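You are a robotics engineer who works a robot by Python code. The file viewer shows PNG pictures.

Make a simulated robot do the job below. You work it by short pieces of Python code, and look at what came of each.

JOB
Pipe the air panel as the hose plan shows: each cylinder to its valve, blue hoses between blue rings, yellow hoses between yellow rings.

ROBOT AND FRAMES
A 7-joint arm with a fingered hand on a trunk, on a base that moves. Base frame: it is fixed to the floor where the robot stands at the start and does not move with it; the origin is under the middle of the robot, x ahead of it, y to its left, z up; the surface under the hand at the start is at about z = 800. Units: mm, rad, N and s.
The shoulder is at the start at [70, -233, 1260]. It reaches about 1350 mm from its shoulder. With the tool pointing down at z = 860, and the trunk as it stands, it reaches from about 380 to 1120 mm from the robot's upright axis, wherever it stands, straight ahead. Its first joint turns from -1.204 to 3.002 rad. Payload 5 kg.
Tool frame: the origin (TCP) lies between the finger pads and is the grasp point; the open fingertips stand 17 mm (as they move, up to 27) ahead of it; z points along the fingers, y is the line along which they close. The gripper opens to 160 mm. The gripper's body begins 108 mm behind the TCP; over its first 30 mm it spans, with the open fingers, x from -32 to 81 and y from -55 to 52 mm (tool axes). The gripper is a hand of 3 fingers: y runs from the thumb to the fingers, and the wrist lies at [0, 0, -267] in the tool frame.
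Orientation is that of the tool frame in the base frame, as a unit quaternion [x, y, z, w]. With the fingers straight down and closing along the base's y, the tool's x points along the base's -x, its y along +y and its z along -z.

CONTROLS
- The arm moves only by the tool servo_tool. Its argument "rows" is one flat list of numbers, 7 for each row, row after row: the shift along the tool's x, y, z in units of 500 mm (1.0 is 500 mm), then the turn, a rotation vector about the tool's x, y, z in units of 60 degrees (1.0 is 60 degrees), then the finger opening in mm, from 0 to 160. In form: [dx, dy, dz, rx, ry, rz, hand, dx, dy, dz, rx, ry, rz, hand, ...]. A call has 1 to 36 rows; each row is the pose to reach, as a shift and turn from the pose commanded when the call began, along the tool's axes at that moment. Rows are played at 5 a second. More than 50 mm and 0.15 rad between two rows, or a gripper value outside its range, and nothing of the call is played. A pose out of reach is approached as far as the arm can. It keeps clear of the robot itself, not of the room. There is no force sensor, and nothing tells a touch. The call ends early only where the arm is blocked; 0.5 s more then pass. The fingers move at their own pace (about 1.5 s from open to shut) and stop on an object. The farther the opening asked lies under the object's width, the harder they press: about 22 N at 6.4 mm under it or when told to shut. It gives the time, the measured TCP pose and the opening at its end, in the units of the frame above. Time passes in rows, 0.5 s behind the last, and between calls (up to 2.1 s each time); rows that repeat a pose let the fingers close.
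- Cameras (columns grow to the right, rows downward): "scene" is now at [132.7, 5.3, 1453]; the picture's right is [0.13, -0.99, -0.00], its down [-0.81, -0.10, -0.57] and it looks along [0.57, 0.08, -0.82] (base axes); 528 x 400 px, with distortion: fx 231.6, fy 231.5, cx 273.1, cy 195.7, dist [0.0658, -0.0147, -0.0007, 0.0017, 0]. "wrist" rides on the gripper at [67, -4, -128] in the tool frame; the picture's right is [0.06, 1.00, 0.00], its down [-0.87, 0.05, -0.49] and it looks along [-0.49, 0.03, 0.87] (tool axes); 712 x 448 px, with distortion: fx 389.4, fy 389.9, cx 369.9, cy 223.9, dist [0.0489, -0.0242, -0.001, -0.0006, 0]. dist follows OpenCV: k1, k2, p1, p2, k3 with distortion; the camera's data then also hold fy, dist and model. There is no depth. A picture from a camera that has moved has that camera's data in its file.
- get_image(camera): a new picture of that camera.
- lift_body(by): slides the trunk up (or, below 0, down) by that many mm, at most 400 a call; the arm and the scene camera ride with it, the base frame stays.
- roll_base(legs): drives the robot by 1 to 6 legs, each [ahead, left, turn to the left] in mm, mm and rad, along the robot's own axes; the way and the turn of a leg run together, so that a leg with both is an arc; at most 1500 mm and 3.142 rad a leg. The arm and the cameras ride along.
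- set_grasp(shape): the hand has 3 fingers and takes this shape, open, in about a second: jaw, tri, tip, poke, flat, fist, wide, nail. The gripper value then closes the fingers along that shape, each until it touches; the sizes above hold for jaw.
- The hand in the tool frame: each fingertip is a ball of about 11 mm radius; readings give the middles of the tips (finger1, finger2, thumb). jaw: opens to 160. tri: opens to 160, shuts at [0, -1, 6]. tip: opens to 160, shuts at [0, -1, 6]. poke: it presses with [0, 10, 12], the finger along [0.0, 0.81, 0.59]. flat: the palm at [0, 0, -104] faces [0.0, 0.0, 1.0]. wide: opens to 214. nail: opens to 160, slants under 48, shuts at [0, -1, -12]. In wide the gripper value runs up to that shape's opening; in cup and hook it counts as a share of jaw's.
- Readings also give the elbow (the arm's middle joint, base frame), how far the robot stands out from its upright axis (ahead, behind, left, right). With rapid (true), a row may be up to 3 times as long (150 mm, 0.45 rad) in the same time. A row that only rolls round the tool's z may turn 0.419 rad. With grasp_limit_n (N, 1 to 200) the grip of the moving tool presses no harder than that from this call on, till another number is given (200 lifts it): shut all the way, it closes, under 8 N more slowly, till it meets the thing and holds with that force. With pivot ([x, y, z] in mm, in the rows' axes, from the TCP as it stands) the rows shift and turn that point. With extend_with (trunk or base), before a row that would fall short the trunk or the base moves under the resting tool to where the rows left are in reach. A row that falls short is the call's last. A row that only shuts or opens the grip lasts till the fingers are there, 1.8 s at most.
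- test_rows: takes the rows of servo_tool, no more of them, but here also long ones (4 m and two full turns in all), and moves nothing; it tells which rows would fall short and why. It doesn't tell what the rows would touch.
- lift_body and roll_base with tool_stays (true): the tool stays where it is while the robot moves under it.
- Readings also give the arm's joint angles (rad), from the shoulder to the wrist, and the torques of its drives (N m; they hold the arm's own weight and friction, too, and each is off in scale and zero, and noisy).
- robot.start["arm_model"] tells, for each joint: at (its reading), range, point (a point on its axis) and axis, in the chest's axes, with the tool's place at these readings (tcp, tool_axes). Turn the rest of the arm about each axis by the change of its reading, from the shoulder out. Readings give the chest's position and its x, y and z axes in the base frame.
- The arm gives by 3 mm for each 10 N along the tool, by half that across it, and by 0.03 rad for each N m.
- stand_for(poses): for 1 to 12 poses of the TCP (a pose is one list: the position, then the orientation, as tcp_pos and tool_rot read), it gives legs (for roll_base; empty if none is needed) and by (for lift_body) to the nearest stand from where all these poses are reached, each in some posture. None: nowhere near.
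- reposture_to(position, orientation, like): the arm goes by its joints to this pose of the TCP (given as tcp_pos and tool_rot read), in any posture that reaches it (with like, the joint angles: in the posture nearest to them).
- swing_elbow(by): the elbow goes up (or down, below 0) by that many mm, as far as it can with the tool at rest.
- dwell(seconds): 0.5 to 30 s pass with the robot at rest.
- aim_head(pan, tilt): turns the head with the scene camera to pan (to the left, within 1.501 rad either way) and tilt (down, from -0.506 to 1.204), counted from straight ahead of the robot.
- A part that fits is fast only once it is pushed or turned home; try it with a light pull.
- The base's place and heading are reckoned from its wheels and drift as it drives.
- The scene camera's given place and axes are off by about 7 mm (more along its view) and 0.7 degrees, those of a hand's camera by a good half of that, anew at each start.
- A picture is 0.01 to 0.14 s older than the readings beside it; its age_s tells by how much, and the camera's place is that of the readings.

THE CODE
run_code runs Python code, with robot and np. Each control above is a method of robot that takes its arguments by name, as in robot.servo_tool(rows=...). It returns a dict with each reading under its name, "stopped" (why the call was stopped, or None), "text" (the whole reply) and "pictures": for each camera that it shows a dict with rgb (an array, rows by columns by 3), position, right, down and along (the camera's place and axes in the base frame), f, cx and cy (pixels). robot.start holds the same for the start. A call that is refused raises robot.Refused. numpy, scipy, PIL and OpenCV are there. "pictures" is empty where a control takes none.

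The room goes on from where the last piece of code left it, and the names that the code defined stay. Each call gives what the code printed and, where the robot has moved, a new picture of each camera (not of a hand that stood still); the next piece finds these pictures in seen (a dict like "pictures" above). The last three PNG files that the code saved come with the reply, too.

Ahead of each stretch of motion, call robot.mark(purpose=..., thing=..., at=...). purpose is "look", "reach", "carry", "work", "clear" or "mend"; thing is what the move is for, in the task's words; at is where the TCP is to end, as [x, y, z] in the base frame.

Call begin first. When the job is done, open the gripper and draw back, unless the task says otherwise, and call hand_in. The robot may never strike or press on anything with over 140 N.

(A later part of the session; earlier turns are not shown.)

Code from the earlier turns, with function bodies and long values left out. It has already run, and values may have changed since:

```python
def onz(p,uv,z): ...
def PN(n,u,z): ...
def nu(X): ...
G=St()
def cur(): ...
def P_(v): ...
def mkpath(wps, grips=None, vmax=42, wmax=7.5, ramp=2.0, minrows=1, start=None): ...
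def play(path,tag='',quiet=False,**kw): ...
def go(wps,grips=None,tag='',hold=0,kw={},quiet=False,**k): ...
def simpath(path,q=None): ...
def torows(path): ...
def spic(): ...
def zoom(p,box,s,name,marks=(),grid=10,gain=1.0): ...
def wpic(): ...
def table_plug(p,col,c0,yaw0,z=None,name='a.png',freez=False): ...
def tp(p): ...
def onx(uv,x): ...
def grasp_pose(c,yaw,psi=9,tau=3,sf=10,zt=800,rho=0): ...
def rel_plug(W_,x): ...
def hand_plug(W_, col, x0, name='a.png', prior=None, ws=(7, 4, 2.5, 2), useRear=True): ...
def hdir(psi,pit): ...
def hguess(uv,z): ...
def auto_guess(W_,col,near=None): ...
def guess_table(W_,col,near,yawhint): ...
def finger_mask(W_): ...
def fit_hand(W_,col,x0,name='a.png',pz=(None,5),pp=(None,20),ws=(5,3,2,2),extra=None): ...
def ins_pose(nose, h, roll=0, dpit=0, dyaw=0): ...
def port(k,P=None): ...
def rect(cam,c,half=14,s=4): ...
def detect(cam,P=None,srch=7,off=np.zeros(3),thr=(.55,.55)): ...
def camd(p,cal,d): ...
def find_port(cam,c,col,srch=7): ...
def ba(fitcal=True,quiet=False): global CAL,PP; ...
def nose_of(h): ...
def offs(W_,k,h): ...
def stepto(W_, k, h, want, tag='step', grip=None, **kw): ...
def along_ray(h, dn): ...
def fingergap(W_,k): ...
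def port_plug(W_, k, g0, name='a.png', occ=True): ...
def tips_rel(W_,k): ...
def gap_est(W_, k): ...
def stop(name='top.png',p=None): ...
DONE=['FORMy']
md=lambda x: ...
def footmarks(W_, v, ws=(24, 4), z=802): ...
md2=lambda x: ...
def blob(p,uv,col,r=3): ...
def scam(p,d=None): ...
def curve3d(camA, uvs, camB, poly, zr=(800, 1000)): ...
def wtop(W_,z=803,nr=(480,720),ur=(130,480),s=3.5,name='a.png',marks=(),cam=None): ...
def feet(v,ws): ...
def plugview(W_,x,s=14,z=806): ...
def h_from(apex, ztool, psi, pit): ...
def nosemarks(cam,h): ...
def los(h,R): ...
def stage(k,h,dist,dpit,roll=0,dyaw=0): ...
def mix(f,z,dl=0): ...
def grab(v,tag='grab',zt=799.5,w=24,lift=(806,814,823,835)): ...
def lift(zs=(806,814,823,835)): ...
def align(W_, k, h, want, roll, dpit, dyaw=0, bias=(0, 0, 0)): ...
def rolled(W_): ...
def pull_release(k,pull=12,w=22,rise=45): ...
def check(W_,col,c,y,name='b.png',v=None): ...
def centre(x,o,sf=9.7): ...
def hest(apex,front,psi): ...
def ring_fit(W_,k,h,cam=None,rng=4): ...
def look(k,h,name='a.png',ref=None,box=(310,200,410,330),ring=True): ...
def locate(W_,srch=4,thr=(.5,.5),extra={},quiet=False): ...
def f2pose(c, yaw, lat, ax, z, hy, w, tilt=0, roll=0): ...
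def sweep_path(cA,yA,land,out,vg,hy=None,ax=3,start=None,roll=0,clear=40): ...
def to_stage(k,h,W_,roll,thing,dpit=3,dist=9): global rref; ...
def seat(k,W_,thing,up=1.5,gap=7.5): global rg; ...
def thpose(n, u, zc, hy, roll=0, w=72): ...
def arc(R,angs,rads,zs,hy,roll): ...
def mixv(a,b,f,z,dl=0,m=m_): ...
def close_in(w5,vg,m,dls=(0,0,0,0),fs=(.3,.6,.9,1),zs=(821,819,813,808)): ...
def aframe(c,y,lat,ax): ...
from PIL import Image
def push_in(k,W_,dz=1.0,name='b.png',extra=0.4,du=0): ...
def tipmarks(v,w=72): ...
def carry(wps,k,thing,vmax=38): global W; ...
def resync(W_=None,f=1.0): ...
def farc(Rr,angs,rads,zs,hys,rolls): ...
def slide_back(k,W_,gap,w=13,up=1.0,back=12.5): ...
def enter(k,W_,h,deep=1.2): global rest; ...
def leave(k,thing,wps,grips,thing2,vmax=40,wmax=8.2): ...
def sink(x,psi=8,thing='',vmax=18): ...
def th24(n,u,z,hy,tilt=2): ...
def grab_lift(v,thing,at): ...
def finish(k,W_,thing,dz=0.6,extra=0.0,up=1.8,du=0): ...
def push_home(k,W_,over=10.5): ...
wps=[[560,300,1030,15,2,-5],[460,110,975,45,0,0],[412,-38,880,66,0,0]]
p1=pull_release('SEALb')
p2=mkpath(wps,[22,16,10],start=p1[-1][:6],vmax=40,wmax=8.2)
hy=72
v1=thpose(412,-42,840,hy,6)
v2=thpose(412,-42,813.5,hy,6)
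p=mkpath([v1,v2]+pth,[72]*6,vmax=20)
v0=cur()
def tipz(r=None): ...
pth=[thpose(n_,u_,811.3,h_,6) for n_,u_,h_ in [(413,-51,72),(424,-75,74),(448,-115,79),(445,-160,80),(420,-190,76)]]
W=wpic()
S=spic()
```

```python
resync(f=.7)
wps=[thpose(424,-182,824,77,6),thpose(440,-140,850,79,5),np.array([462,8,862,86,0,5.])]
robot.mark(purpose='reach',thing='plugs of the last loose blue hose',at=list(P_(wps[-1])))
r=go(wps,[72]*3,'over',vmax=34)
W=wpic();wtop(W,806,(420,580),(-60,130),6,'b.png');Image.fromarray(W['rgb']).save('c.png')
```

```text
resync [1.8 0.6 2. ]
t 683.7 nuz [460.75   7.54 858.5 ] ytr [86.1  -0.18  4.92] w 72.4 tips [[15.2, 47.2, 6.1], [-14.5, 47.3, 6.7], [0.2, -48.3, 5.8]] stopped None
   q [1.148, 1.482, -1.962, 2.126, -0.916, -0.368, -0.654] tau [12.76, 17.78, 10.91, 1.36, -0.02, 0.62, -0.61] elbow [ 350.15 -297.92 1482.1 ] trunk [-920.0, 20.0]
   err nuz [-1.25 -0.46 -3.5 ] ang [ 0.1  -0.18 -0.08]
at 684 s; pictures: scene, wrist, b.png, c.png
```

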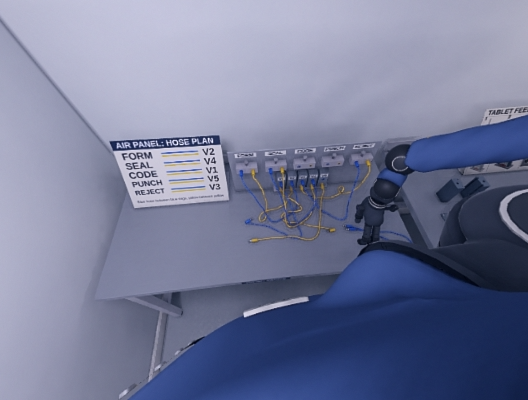

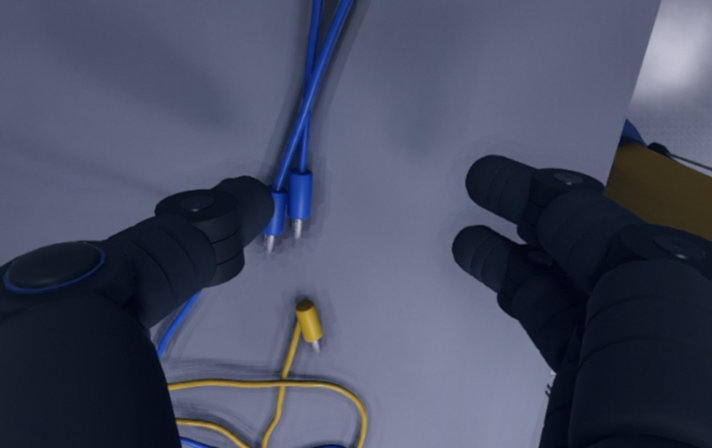

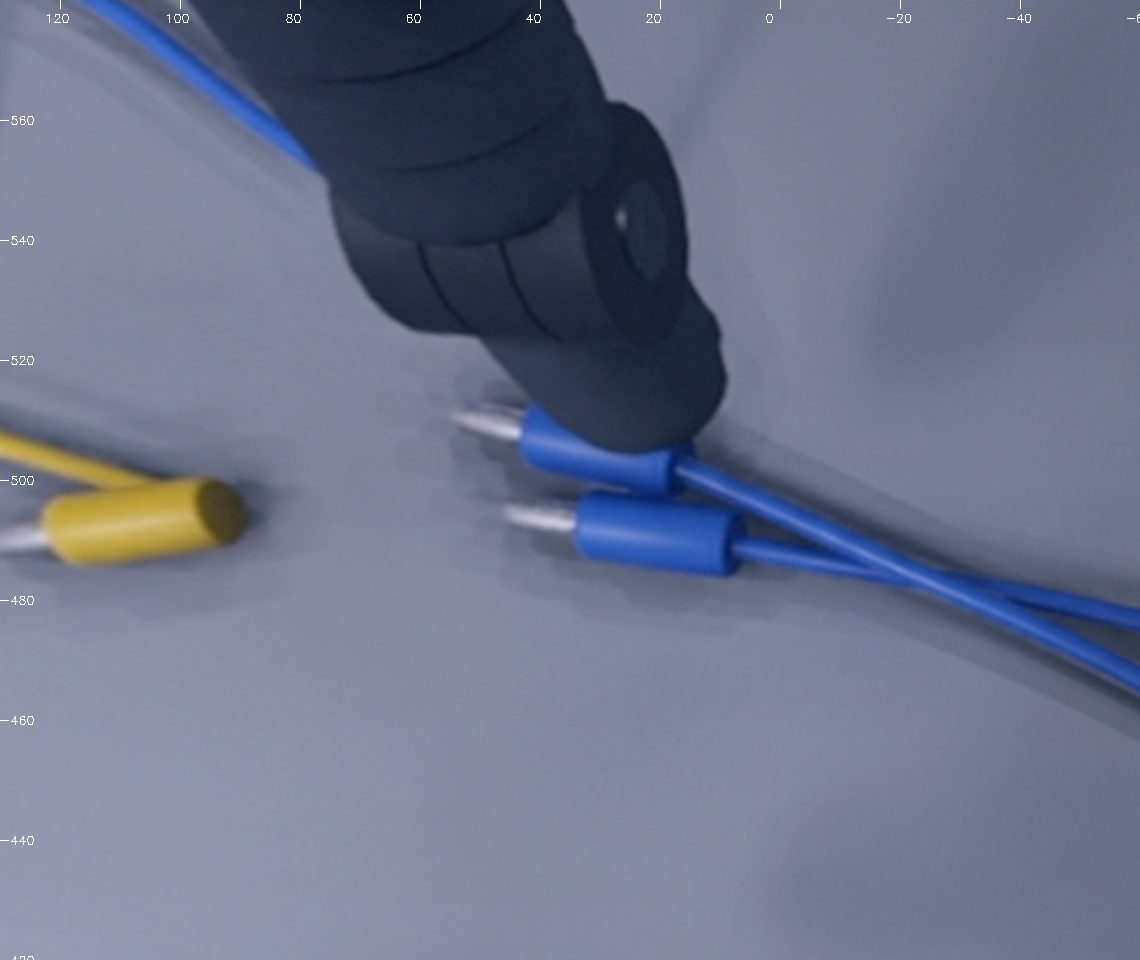

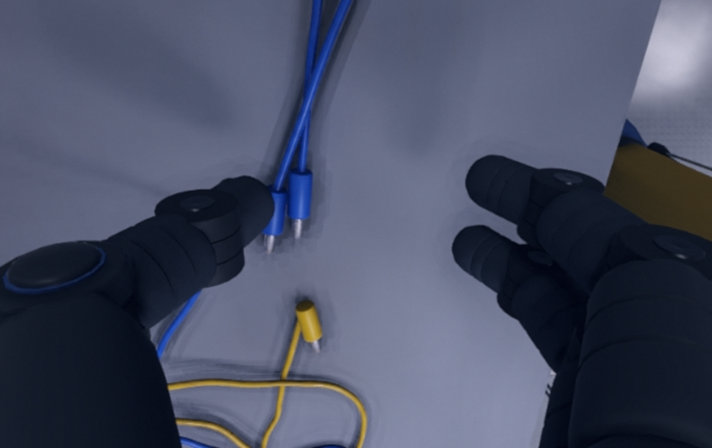

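```python
hy=90
v2=thpose(496,62,813.5,hy,5)
robot.mark(purpose='reach',thing='plugs of the last loose blue hose',at=list(P_(v2)))
r=go([thpose(497,56,832,hy,5),v2],[72,72],'thumb',vmax=18,wmax=4)
t=tipz()[2];print(t.round(1));off=np.array([496,62,813.5])-t;print(off)
W=wpic();wtop(W,806,(420,580),(-60,130),6,'b.png')
```

```text
t 685.4 nuz [447.06  61.44 822.1 ] ytr [90.04 -0.18  4.49] w 72.4 tips [[15.2, 47.2, 6.1], [-14.5, 47.3, 6.7], [0.2, -47.1, 4.6]] stopped None
   q [1.079, 1.356, -1.969, 2.121, -0.871, -0.452, -0.63] tau [14.12, 16.79, 8.74, 1.24, 0.72, 1.15, -0.31] elbow [ 401.8  -267.12 1449.  ] trunk [-920.0, 20.0]
   err nuz [-1.47 -0.56  0.43] ang [ 0.04 -0.18 -0.51]
[493.7  61.3 813.8]
[ 2.34  0.74 -0.33]
at 685 s; pictures: scene, wrist, b.png
```

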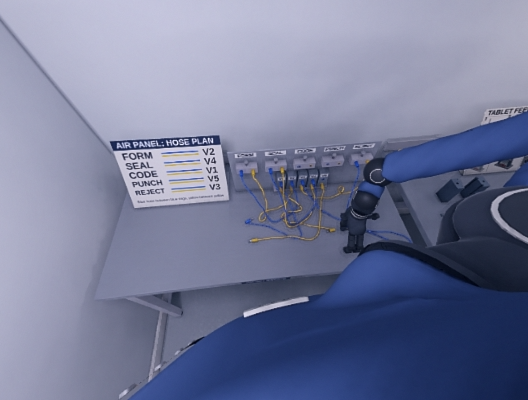

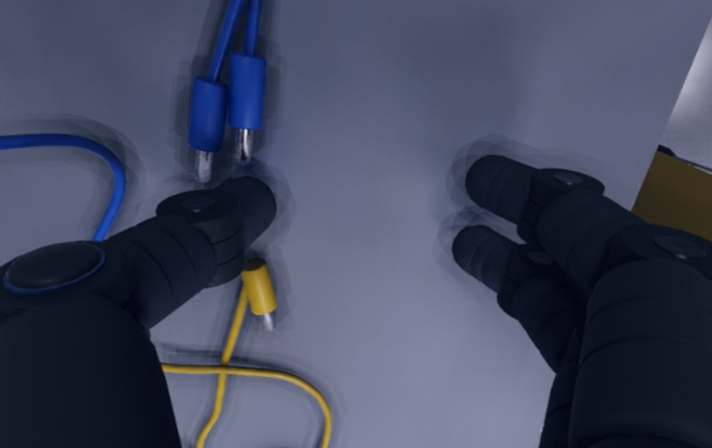

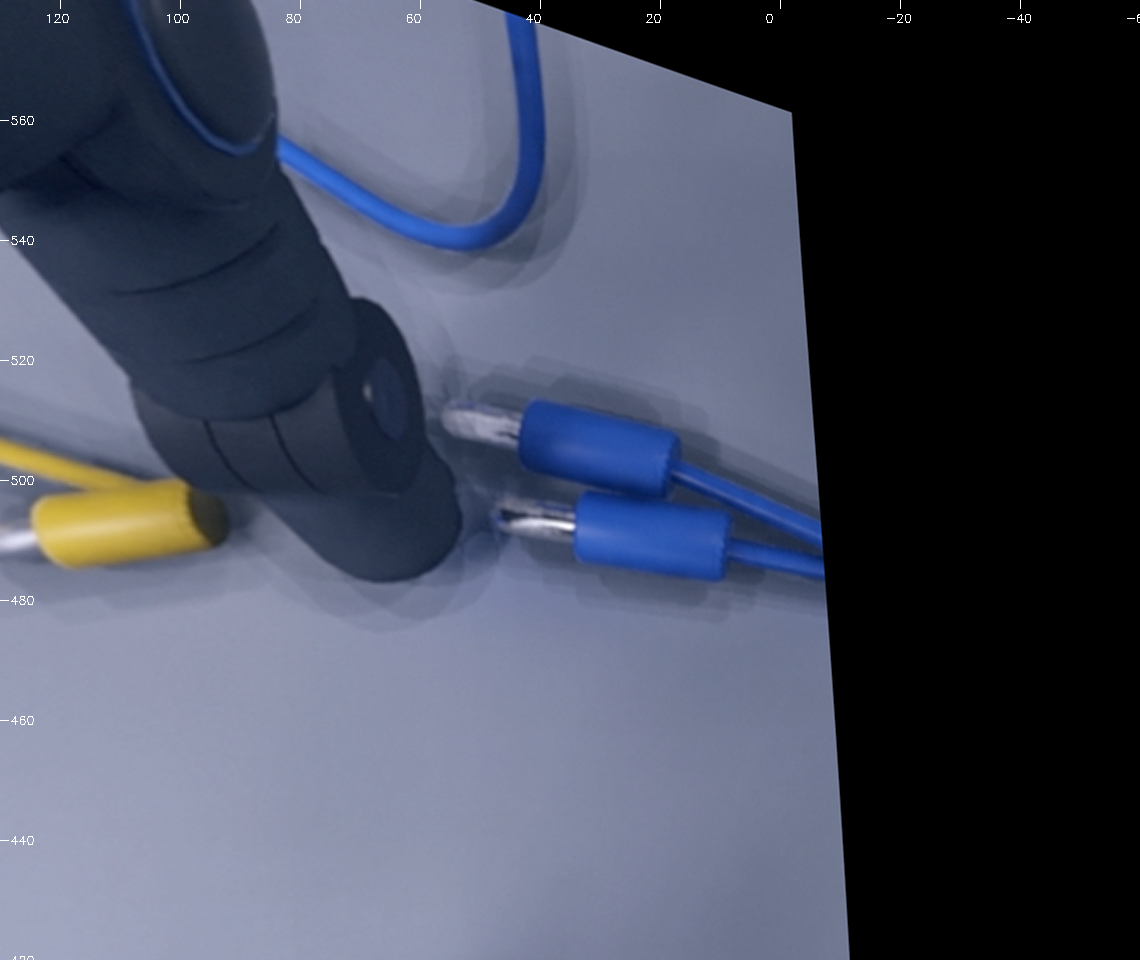

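```python
def TH(n_,u_,z_,hy,ro=5): return thpose(n_+off[0]*.8,u_+off[1]*.8,z_+off[2],hy,ro)
pth=[TH(n_,u_,812.6,hy) for n_,u_ in [(497.5,56.5),(506,53),(514,47),(516,37),(513,25)]]
robot.mark(purpose='work',thing='part the two blue plugs',at=list(P_(pth[-1])))
r=go(pth,[72]*5,'wedge',vmax=8,wmax=4,ramp=1)
print(tipz()[2].round(1))
W=wpic();wtop(W,806,(420,580),(-60,130),6,'b.png')
```

```text
t 687.5 nuz [468.56  28.58 821.6 ] ytr [90.56  0.2   3.81] w 77.4 tips [[15.2, 47.2, 6.1], [-14.5, 47.3, 6.7], [-0.2, -51.8, 5.5]] stopped None
   q [1.075, 1.407, -1.95, 2.075, -0.846, -0.405, -0.728] tau [8.93, 20.87, 7.01, -1.44, -0.82, 0.28, -0.06] elbow [ 378.03 -280.37 1457.4 ] trunk [-920.0, 20.0]
   err nuz [1.16 2.99 1.16] ang [ 0.56  0.2  -1.19]
[519.9  29.3 812.7]
at 687 s; pictures: scene, wrist, b.png
```

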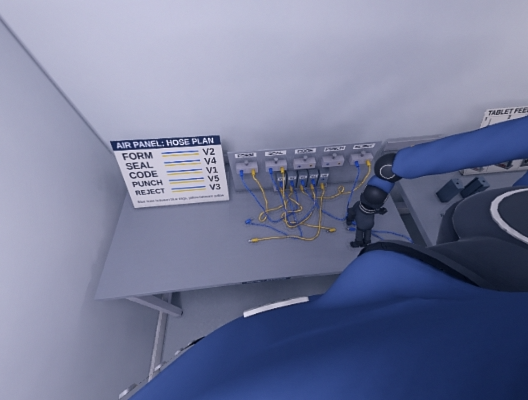

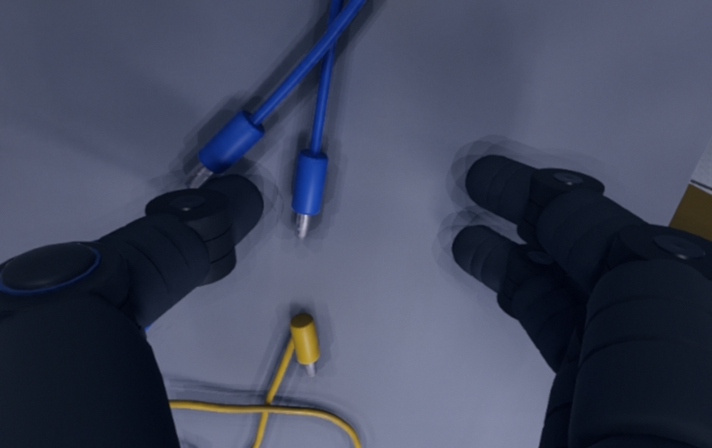

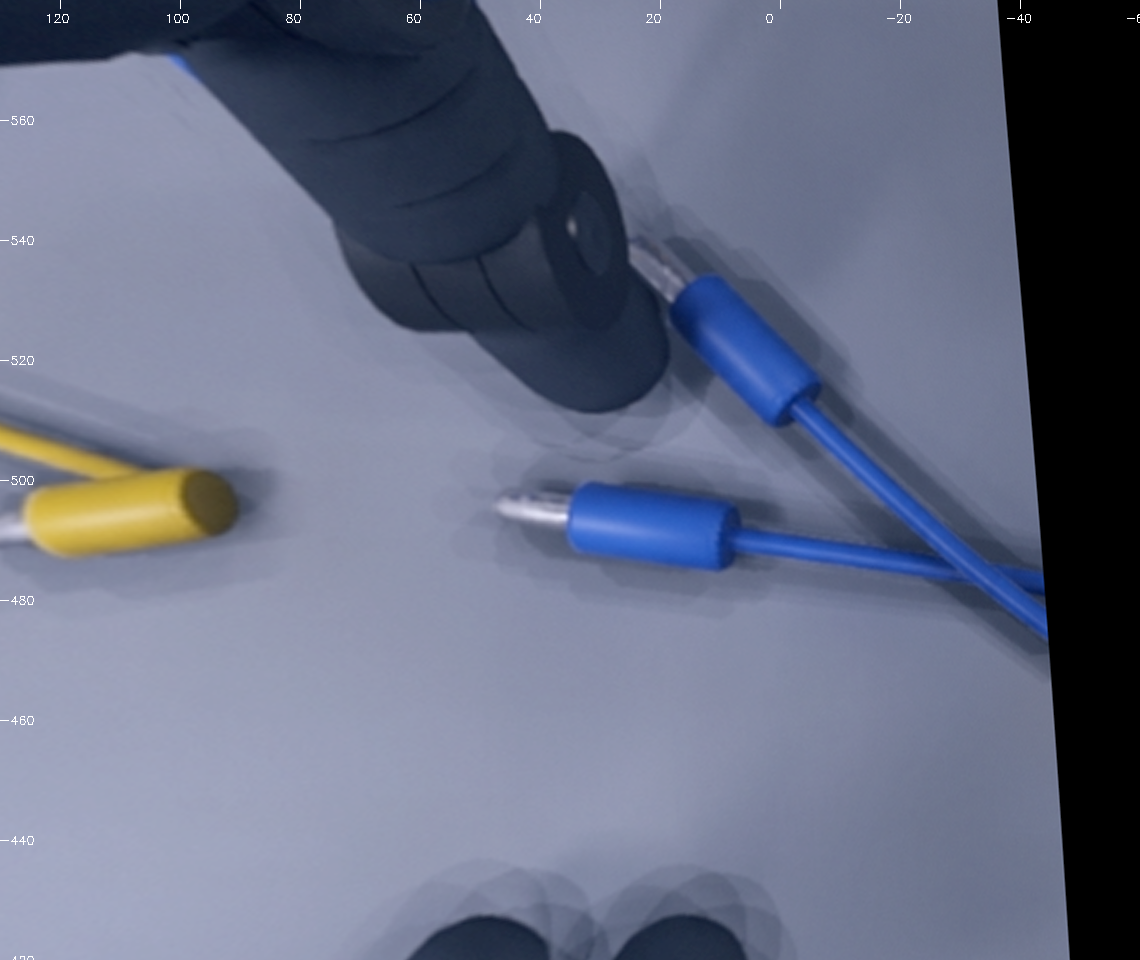

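```python
pth=[thpose(n_,u_,z_,h_,5) for n_,u_,z_,h_ in [(511,21,814.4,91),(502,19,814.2,93),(486,18,814,98),(471,17,814,103)]]
r=go(pth,[72]*4,'push',vmax=10,wmax=4,ramp=1)
print(tipz()[2].round(1))
W=wpic();wtop(W,806,(400,560),(-70,120),6,'b.png')
```

```text
t 689.2 nuz [423.27   7.52 822.  ] ytr [103.11  -0.07   4.38] w 72.1 tips [[15.2, 47.2, 6.1], [-14.5, 47.3, 6.7], [-0.5, -46.9, 4.8]] stopped None
   q [1.033, 1.454, -1.97, 2.124, -0.812, -0.457, -0.97] tau [9.08, 21.82, 8.54, 1.25, -0.36, 0.82, -0.28] elbow [ 356.08 -293.95 1468.1 ] trunk [-920.0, 20.0]
   err nuz [-1.48  1.2  -0.17] ang [ 0.11 -0.07 -0.62]
[468.3  18.5 813.6]
at 689 s; pictures: scene, wrist, b.png
```

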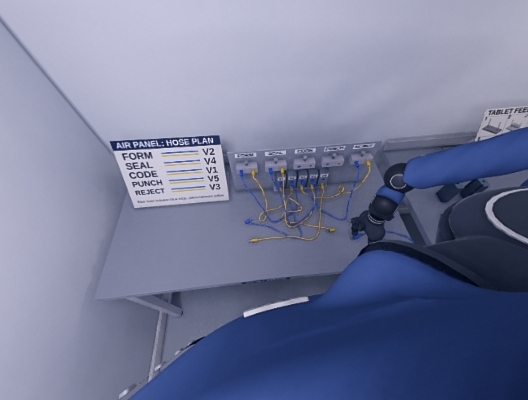

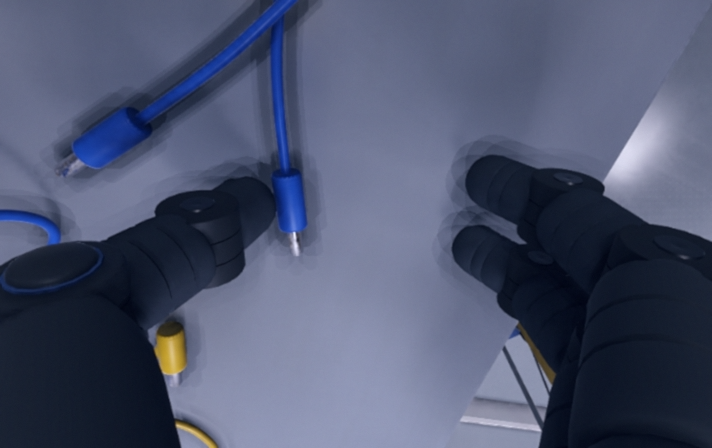

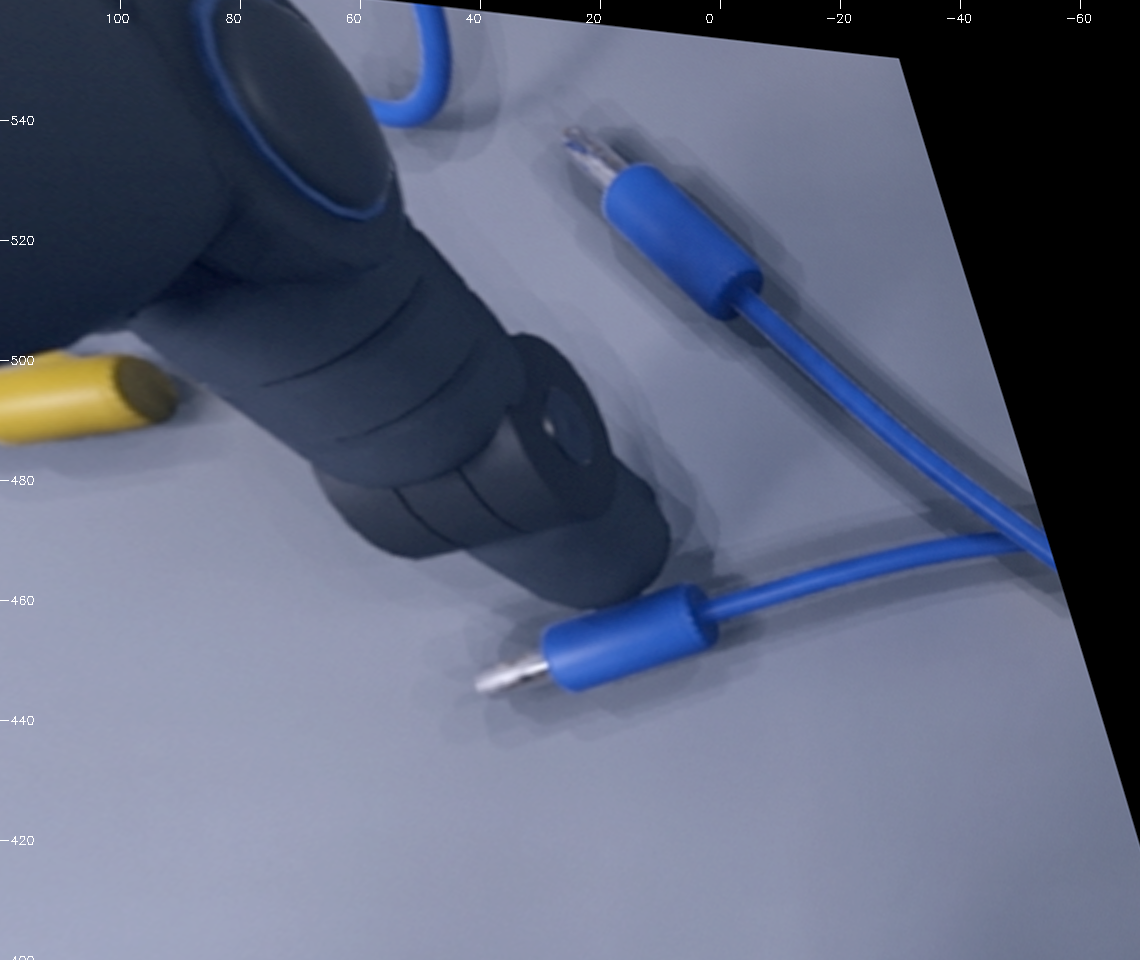

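```python
x=table_plug(W,'b',(453.5,15),107,name=None)
def after_push(x,psi=6,thing=''):
    vg=grasp_pose(x[:2],x[2],psi,2,8.8);v0=cur();o_=v0[:3]-tp(W)[:3];vg[:2]+=o_[:2]*.3
    rows=[]
    for f_,z_,w_ in zip((.3,.65,.9,1,1,1),(822,823,821,816,810,805),(72,62,50,38,26,24)):
        v=v0+(vg-v0)*f_;v[2]=z_;rows.append(np.r_[v,w_])
    robot.mark(purpose='reach',thing=thing,at=list(P_(vg)))
    return play(rows,'close in',True)
r=after_push(x,6,'plug of the PUNCH blue hose')
W=wpic();x2,o=check(W,'b',x[:2],x[2],name='b.png')
```

```text
plug [453.9   15.32 107.89 804.53  -0.15] rms 0.97 n 33
plug [454.36  15.08 107.25 803.06  -0.54] rms 1.65 n 37
s,lat,z of f1,f2,thumb [[40.6, 22.0, 14.4], [10.4, 26.2, 15.1], [18.9, -26.8, 15.6]] hand [457.    5.4 802.7 114.2   1.8  -0.1]
at 691 s; pictures: scene, wrist, b.png
```

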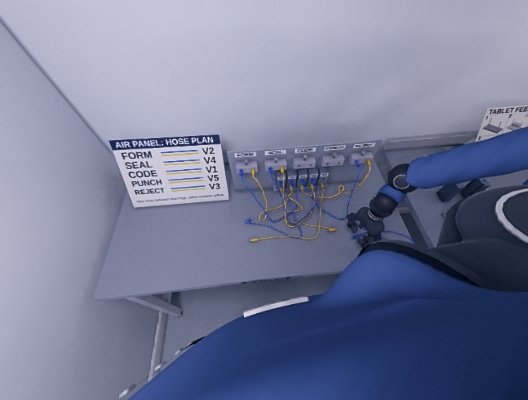

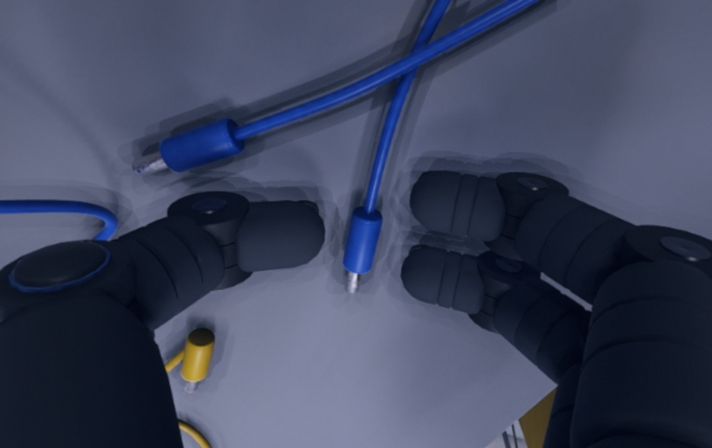

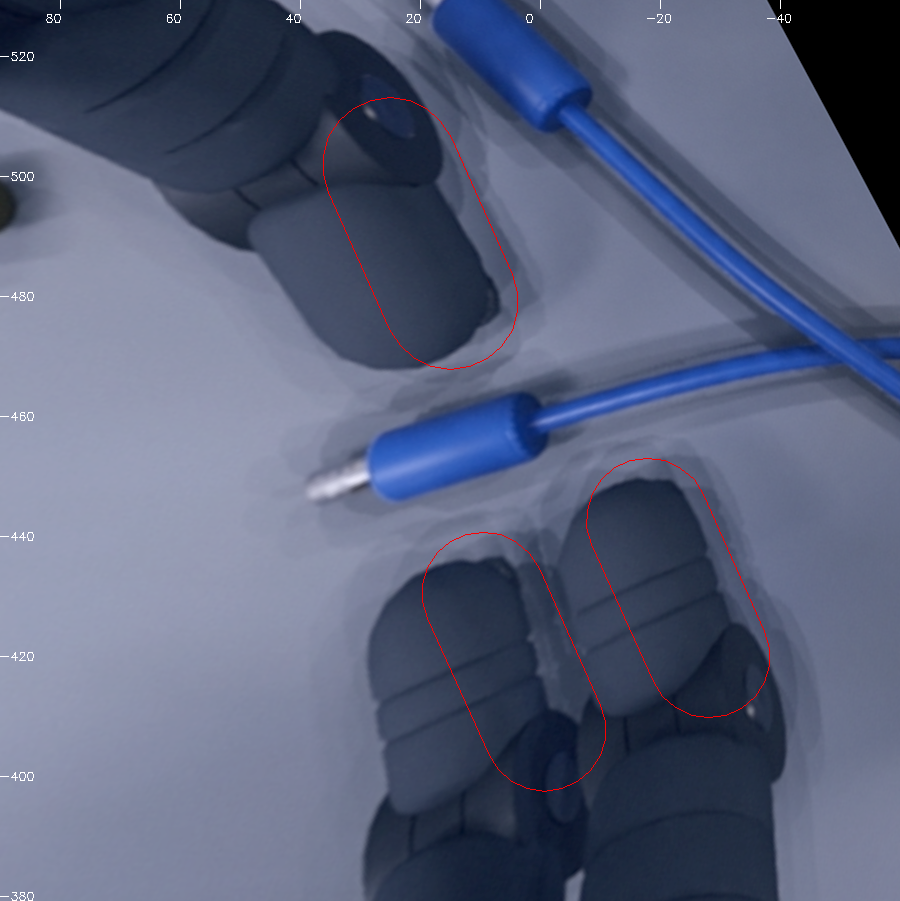

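```python
W=grab_lift(centre(x2,o,10.3),'PUNCH blue hose to valve V5',PN(*port('V5b')))
```

```text
dz -2.2
closed 1.8 [[15.7, 6.7, -12.0], [-14.6, 9.9, -12.5], [-0.3, -16.7, -12.5]] [456.44   5.62 799.6 ]
0.7 [[15.7, 6.7, -12.0], [-14.9, 8.9, -10.7], [-0.3, -16.3, -13.7]]
at 695 s; pictures: scene, wrist, a.png
```

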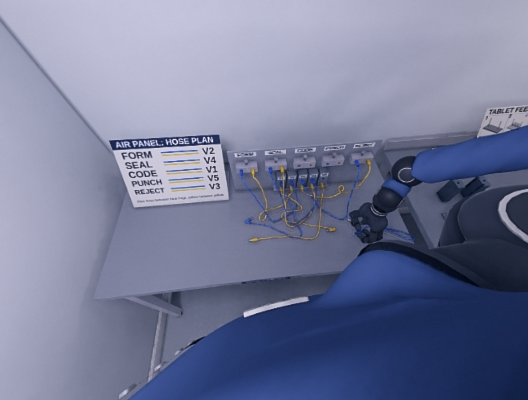

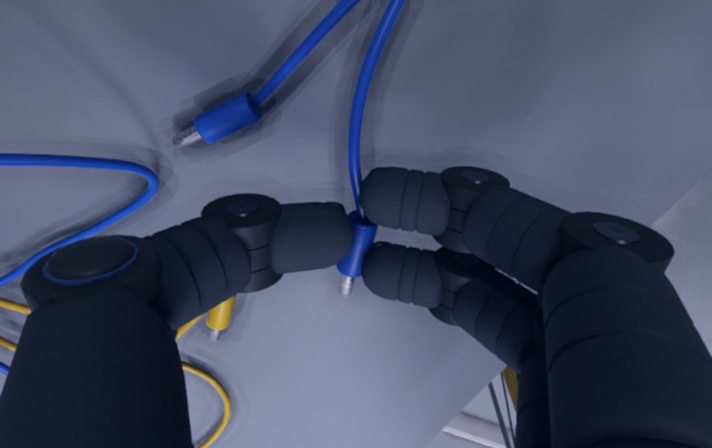

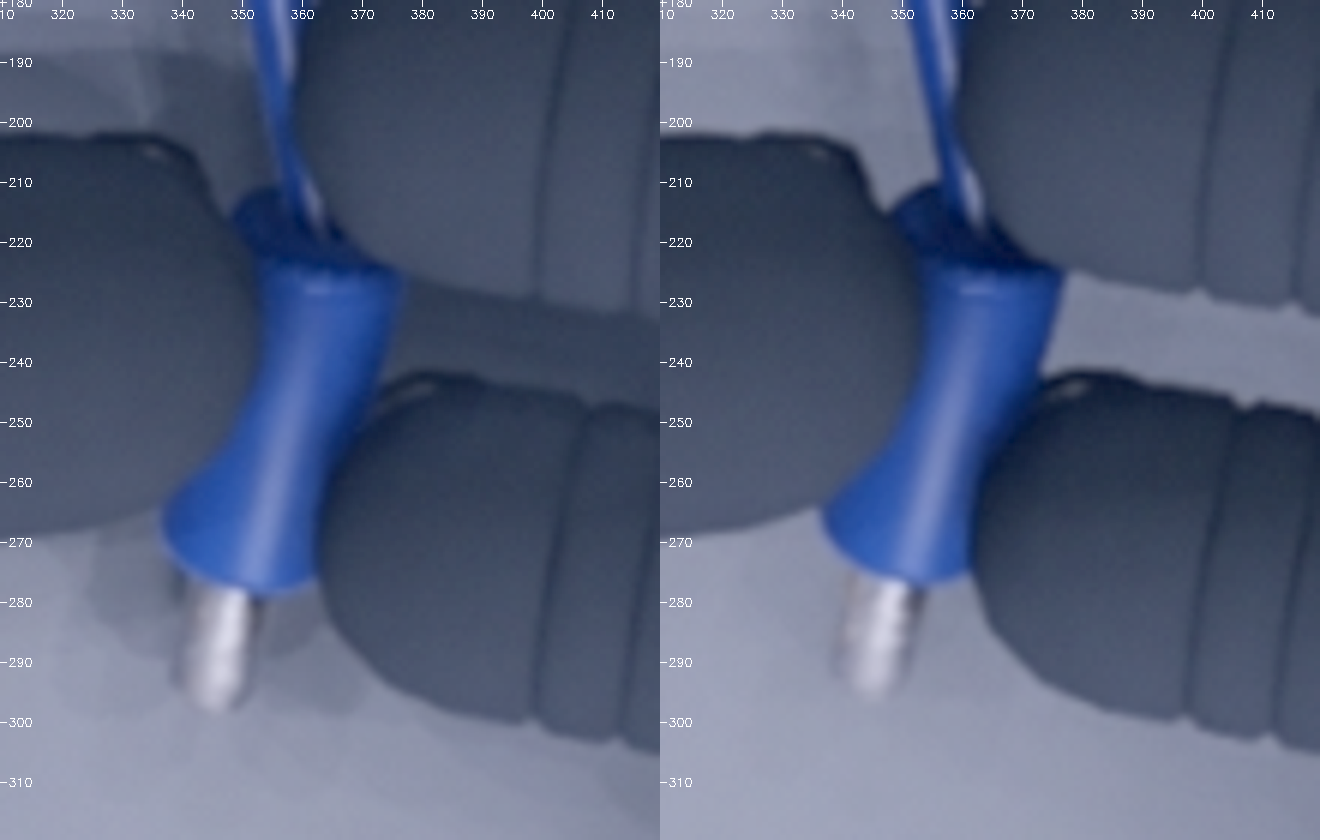

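```python
k='V5b';h=hest((344.8,296.8),277.2,7.5);print(h)
vs=stage(k,h,50,3,roll=14);print(vs)
up_=[[465,-50,950,108,1,0],[495,-90,1130,100,0,0],[530,-100,1312,90,0,0]]
lay=[[520,-65,1290,88,0,0],[505,50,1245,75,0,0],[515,125,1160,55,0,2],[570,130,1020,25,2,8],list(vs)]
p=mkpath(up_+lay,[0]*8,vmax=38);simpath(p);print(len(p));print(robot.test_rows(rows=torows(p[:36]))['text'][:300])
```

```text
[-7.8  -3.82 -5.64  7.5   3.44]
[641.47 105.28 913.84   9.22   8.32  13.01]
  ok [-1.09  2.    0.2   2.01 -0.37 -0.11  0.79] elbow [ 484.45 -207.5  1603.01]
31
every row is in reach
fingertips at the last pose, as now bent (base frame): [[623.0, -102.0, 923.0], [652.0, -106.0, 926.0], [633.0, -127.0, 921.0]]
at 695 s; pictures: scene, wrist
```

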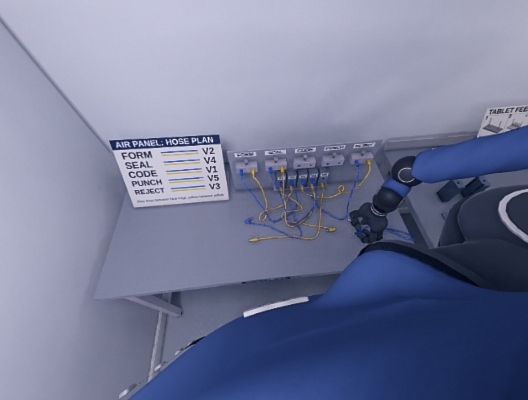

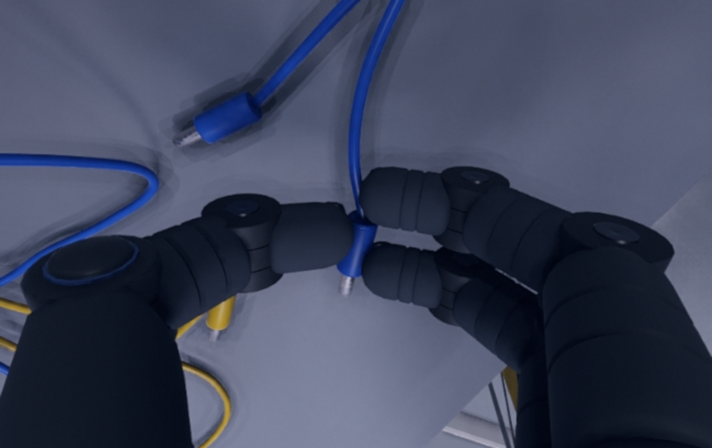

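```python
robot.mark(purpose='carry',thing='PUNCH blue hose to valve V5',at=list(P_(vs)))
r=go(up_,[0]*3,'up',vmax=38)
W=wpic();S=spic();Image.fromarray(S['rgb']).resize((1056,800),Image.BICUBIC).save('a.png')
```

```text
t 698.8 nuz [ 527.86  -97.   1310.7 ] ytr [90.49 -0.04 -0.25] w 0.6 tips [[15.7, 6.7, -12.0], [-14.9, 8.9, -10.7], [-0.3, -16.3, -13.7]] stopped None
   q [0.632, 2.04, -0.621, 2.265, -1.372, 0.318, -0.796] tau [3.38, 34.87, 16.25, -10.57, 0.2, 0.52, -0.18] elbow [ 161.71 -315.36 1737.4 ] trunk [-920.0, 20.0]
   err nuz [-2.14  3.   -1.3 ] ang [ 0.49 -0.04 -0.25]
at 700 s; pictures: scene, wrist, a.png
```

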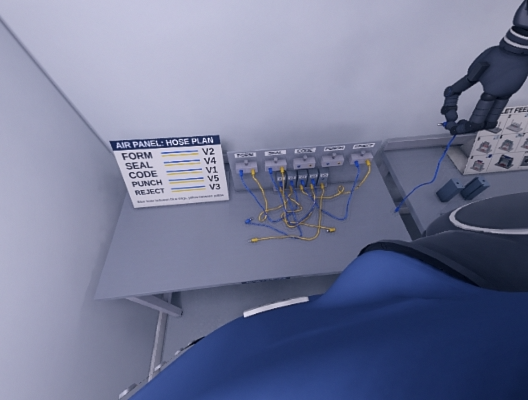

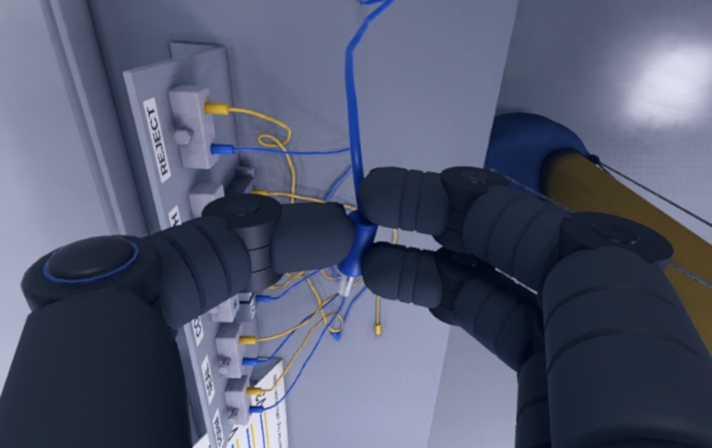

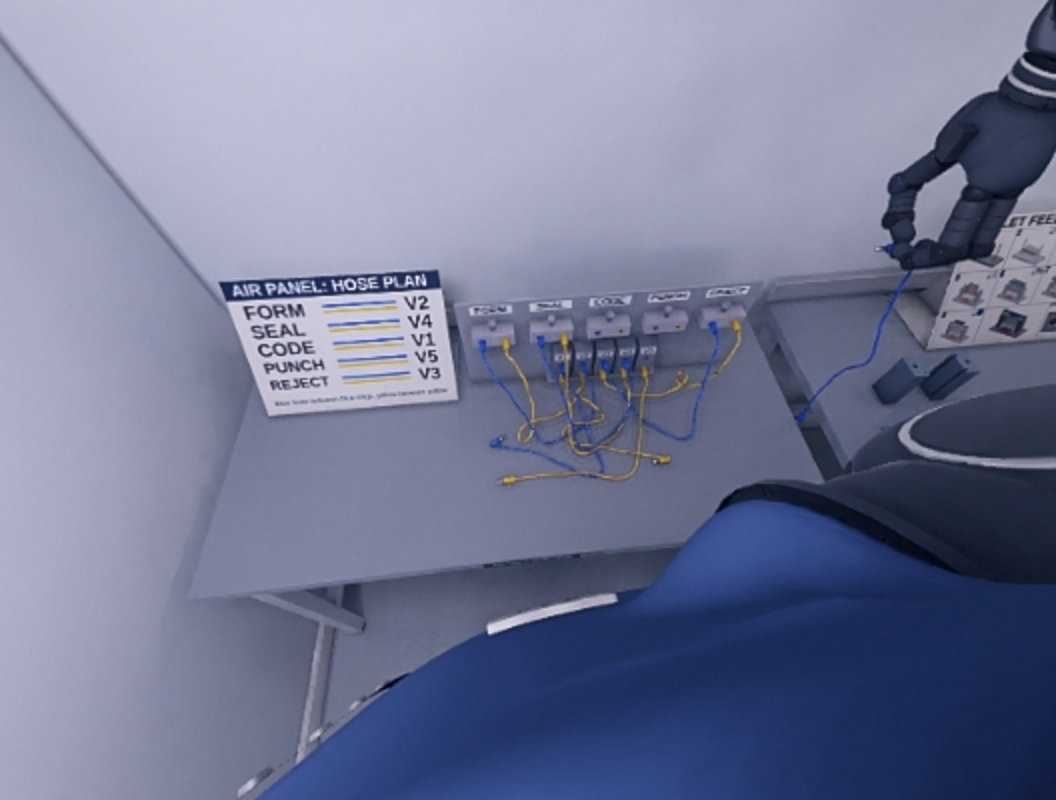

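```python
S=spic();c=scam(S)
zoom(S,(370,150,450,240),8,'a.png')
for z_ in (806,830,860): print(z_,nu(onz(c,(400,209),z_)))
```

```text
806 [ 566.96 -221.6   806.  ]
830 [ 554.26 -205.37  830.  ]
860 [ 538.39 -185.1   860.  ]
at 703 s; pictures: a.png
```

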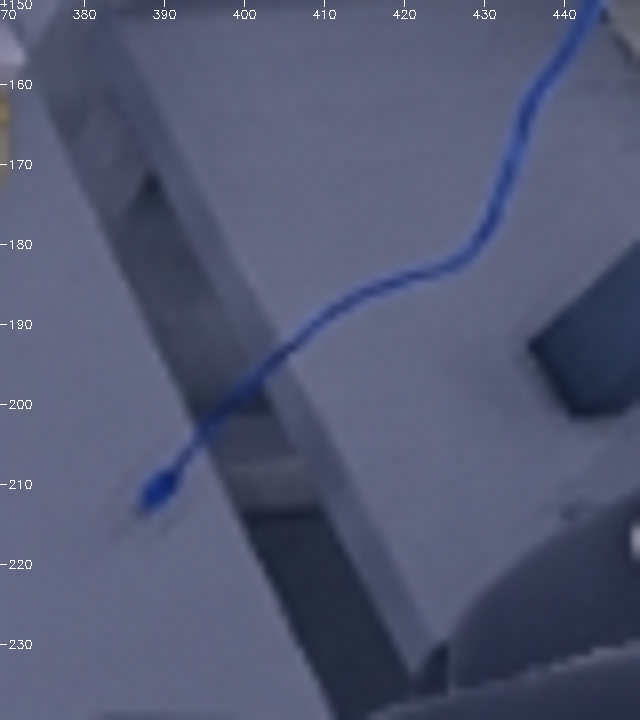

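```python
lay=[[522,-45,1303,89,0,0],[508,60,1245,80,0,0],[515,150,1150,62,0,2],[570,138,1015,28,3,8],list(vs)]
carry(lay,k,'PUNCH blue hose to valve V5',vmax=32)
S=spic();wtop(S,804,(300,780),(-230,500),1.5,'top.png',cam=scam(S))
```

```text
ok [-1.1   2.01  0.19  2.   -0.35 -0.11  0.8 ] elbow [ 489.1  -203.03 1607.54]
21 every row is in reach
fingertips at the last pose, as now bent (base frame): [[623.0, -102.0, 923.0], [652.0, -106.0, 926.0], [633.0, -127.0, 921.0]]
t 709.1 nuz [638.08 106.47 911.1 ] ytr [ 9.7   8.2  12.81] w 0.2 tips [[15.1, 5.5, -11.3], [-14.9, 8.9, -10.7], [-0.3, -16.3, -13.7]] stopped None
   q [-1.114, 1.967, 0.237, 2.025, -0.405, -0.138, 0.773] tau [25.0, 19.25, 11.77, -5.63, 1.15, 0.57, -0.41] elbow [ 478.34 -210.82 1597.8 ] trunk [-920.0, 20.0]
   err nuz [-3.39  1.19 -2.74] ang [ 0.48 -0.12 -0.2 ]
locate ['V5b'] [ 0.6  -0.08  0.73 -0.03 -0.39 -0.03] rms 0.32
locate ['V5b'] [ 0.6  -0.08  0.73 -0.03 -0.39 -0.03] rms 0.32
nose - port [-37.04  -9.95  31.38] plug yaw,pitch 0.4 2.8
  cmd-true [ 2.84 -2.06  1.71] w 0.2 [[15.1, 5.5, -11.3], [-14.9, 8.9, -10.7], [-0.3, -16.3, -13.7]] F
at 709 s; pictures: scene, wrist, a.png, top.png
```

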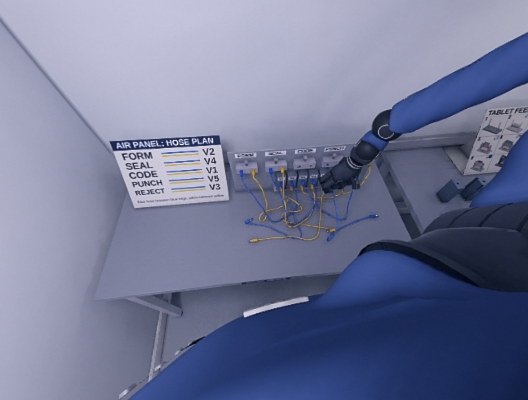

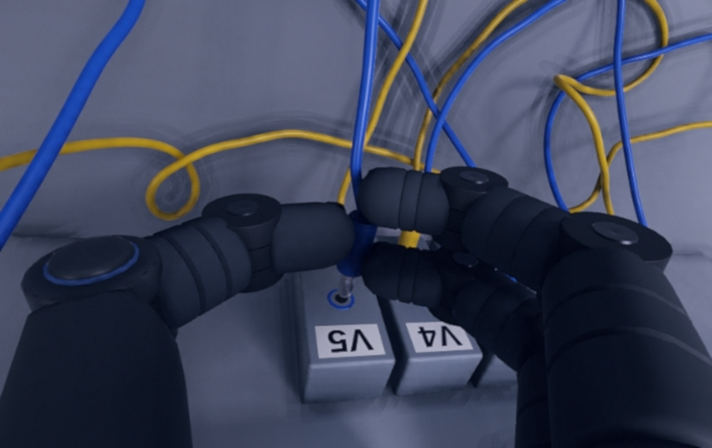

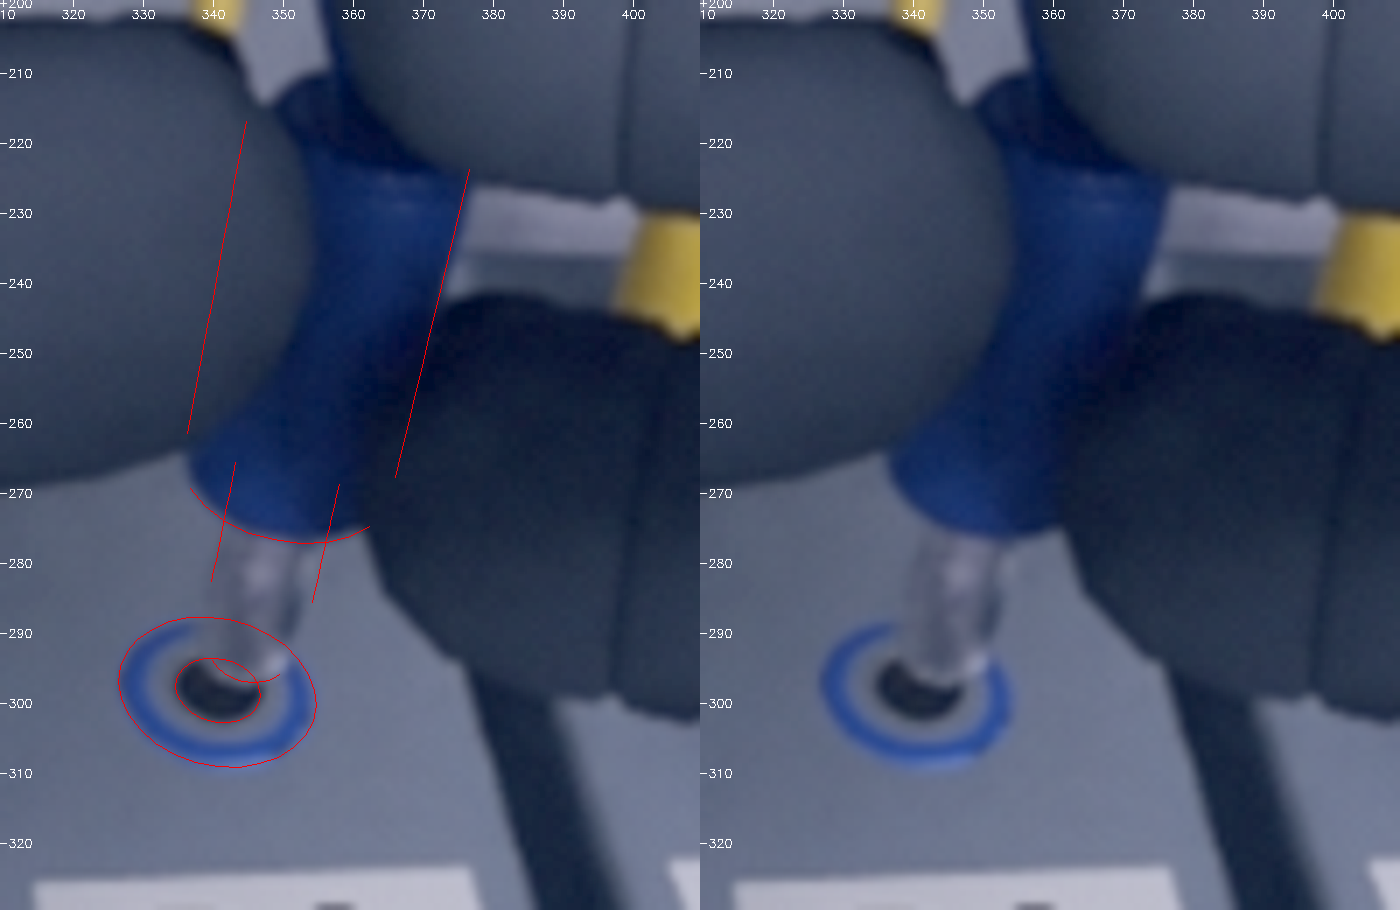

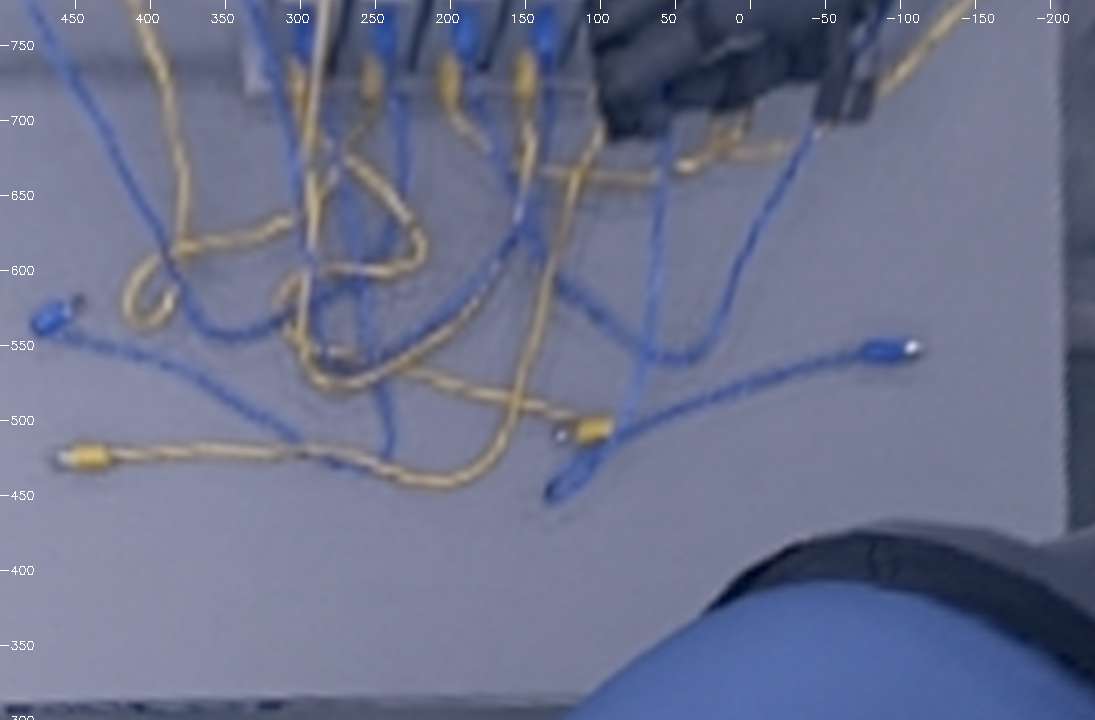

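```python
h=hest((344.3,297.2),276.6,7.5);print(h)
TG='PUNCH blue hose to valve V5'
W=to_stage(k,h,W,14,TG,dpit=3)
```

```text
[-7.38 -4.   -5.71  7.5   1.84]
  ring shift [-2.4 -2.8] score 30.5 n 53
nose - port [-6.27 -2.2   7.29] plug yaw,pitch 0.4 3.2
  cmd-true [ 1.8  -0.53 -0.28] w 0.2 [[15.1, 5.5, -11.3], [-14.9, 8.9, -10.7], [-0.3, -16.3, -13.7]] F
at 711 s; pictures: scene, wrist, a.png
```

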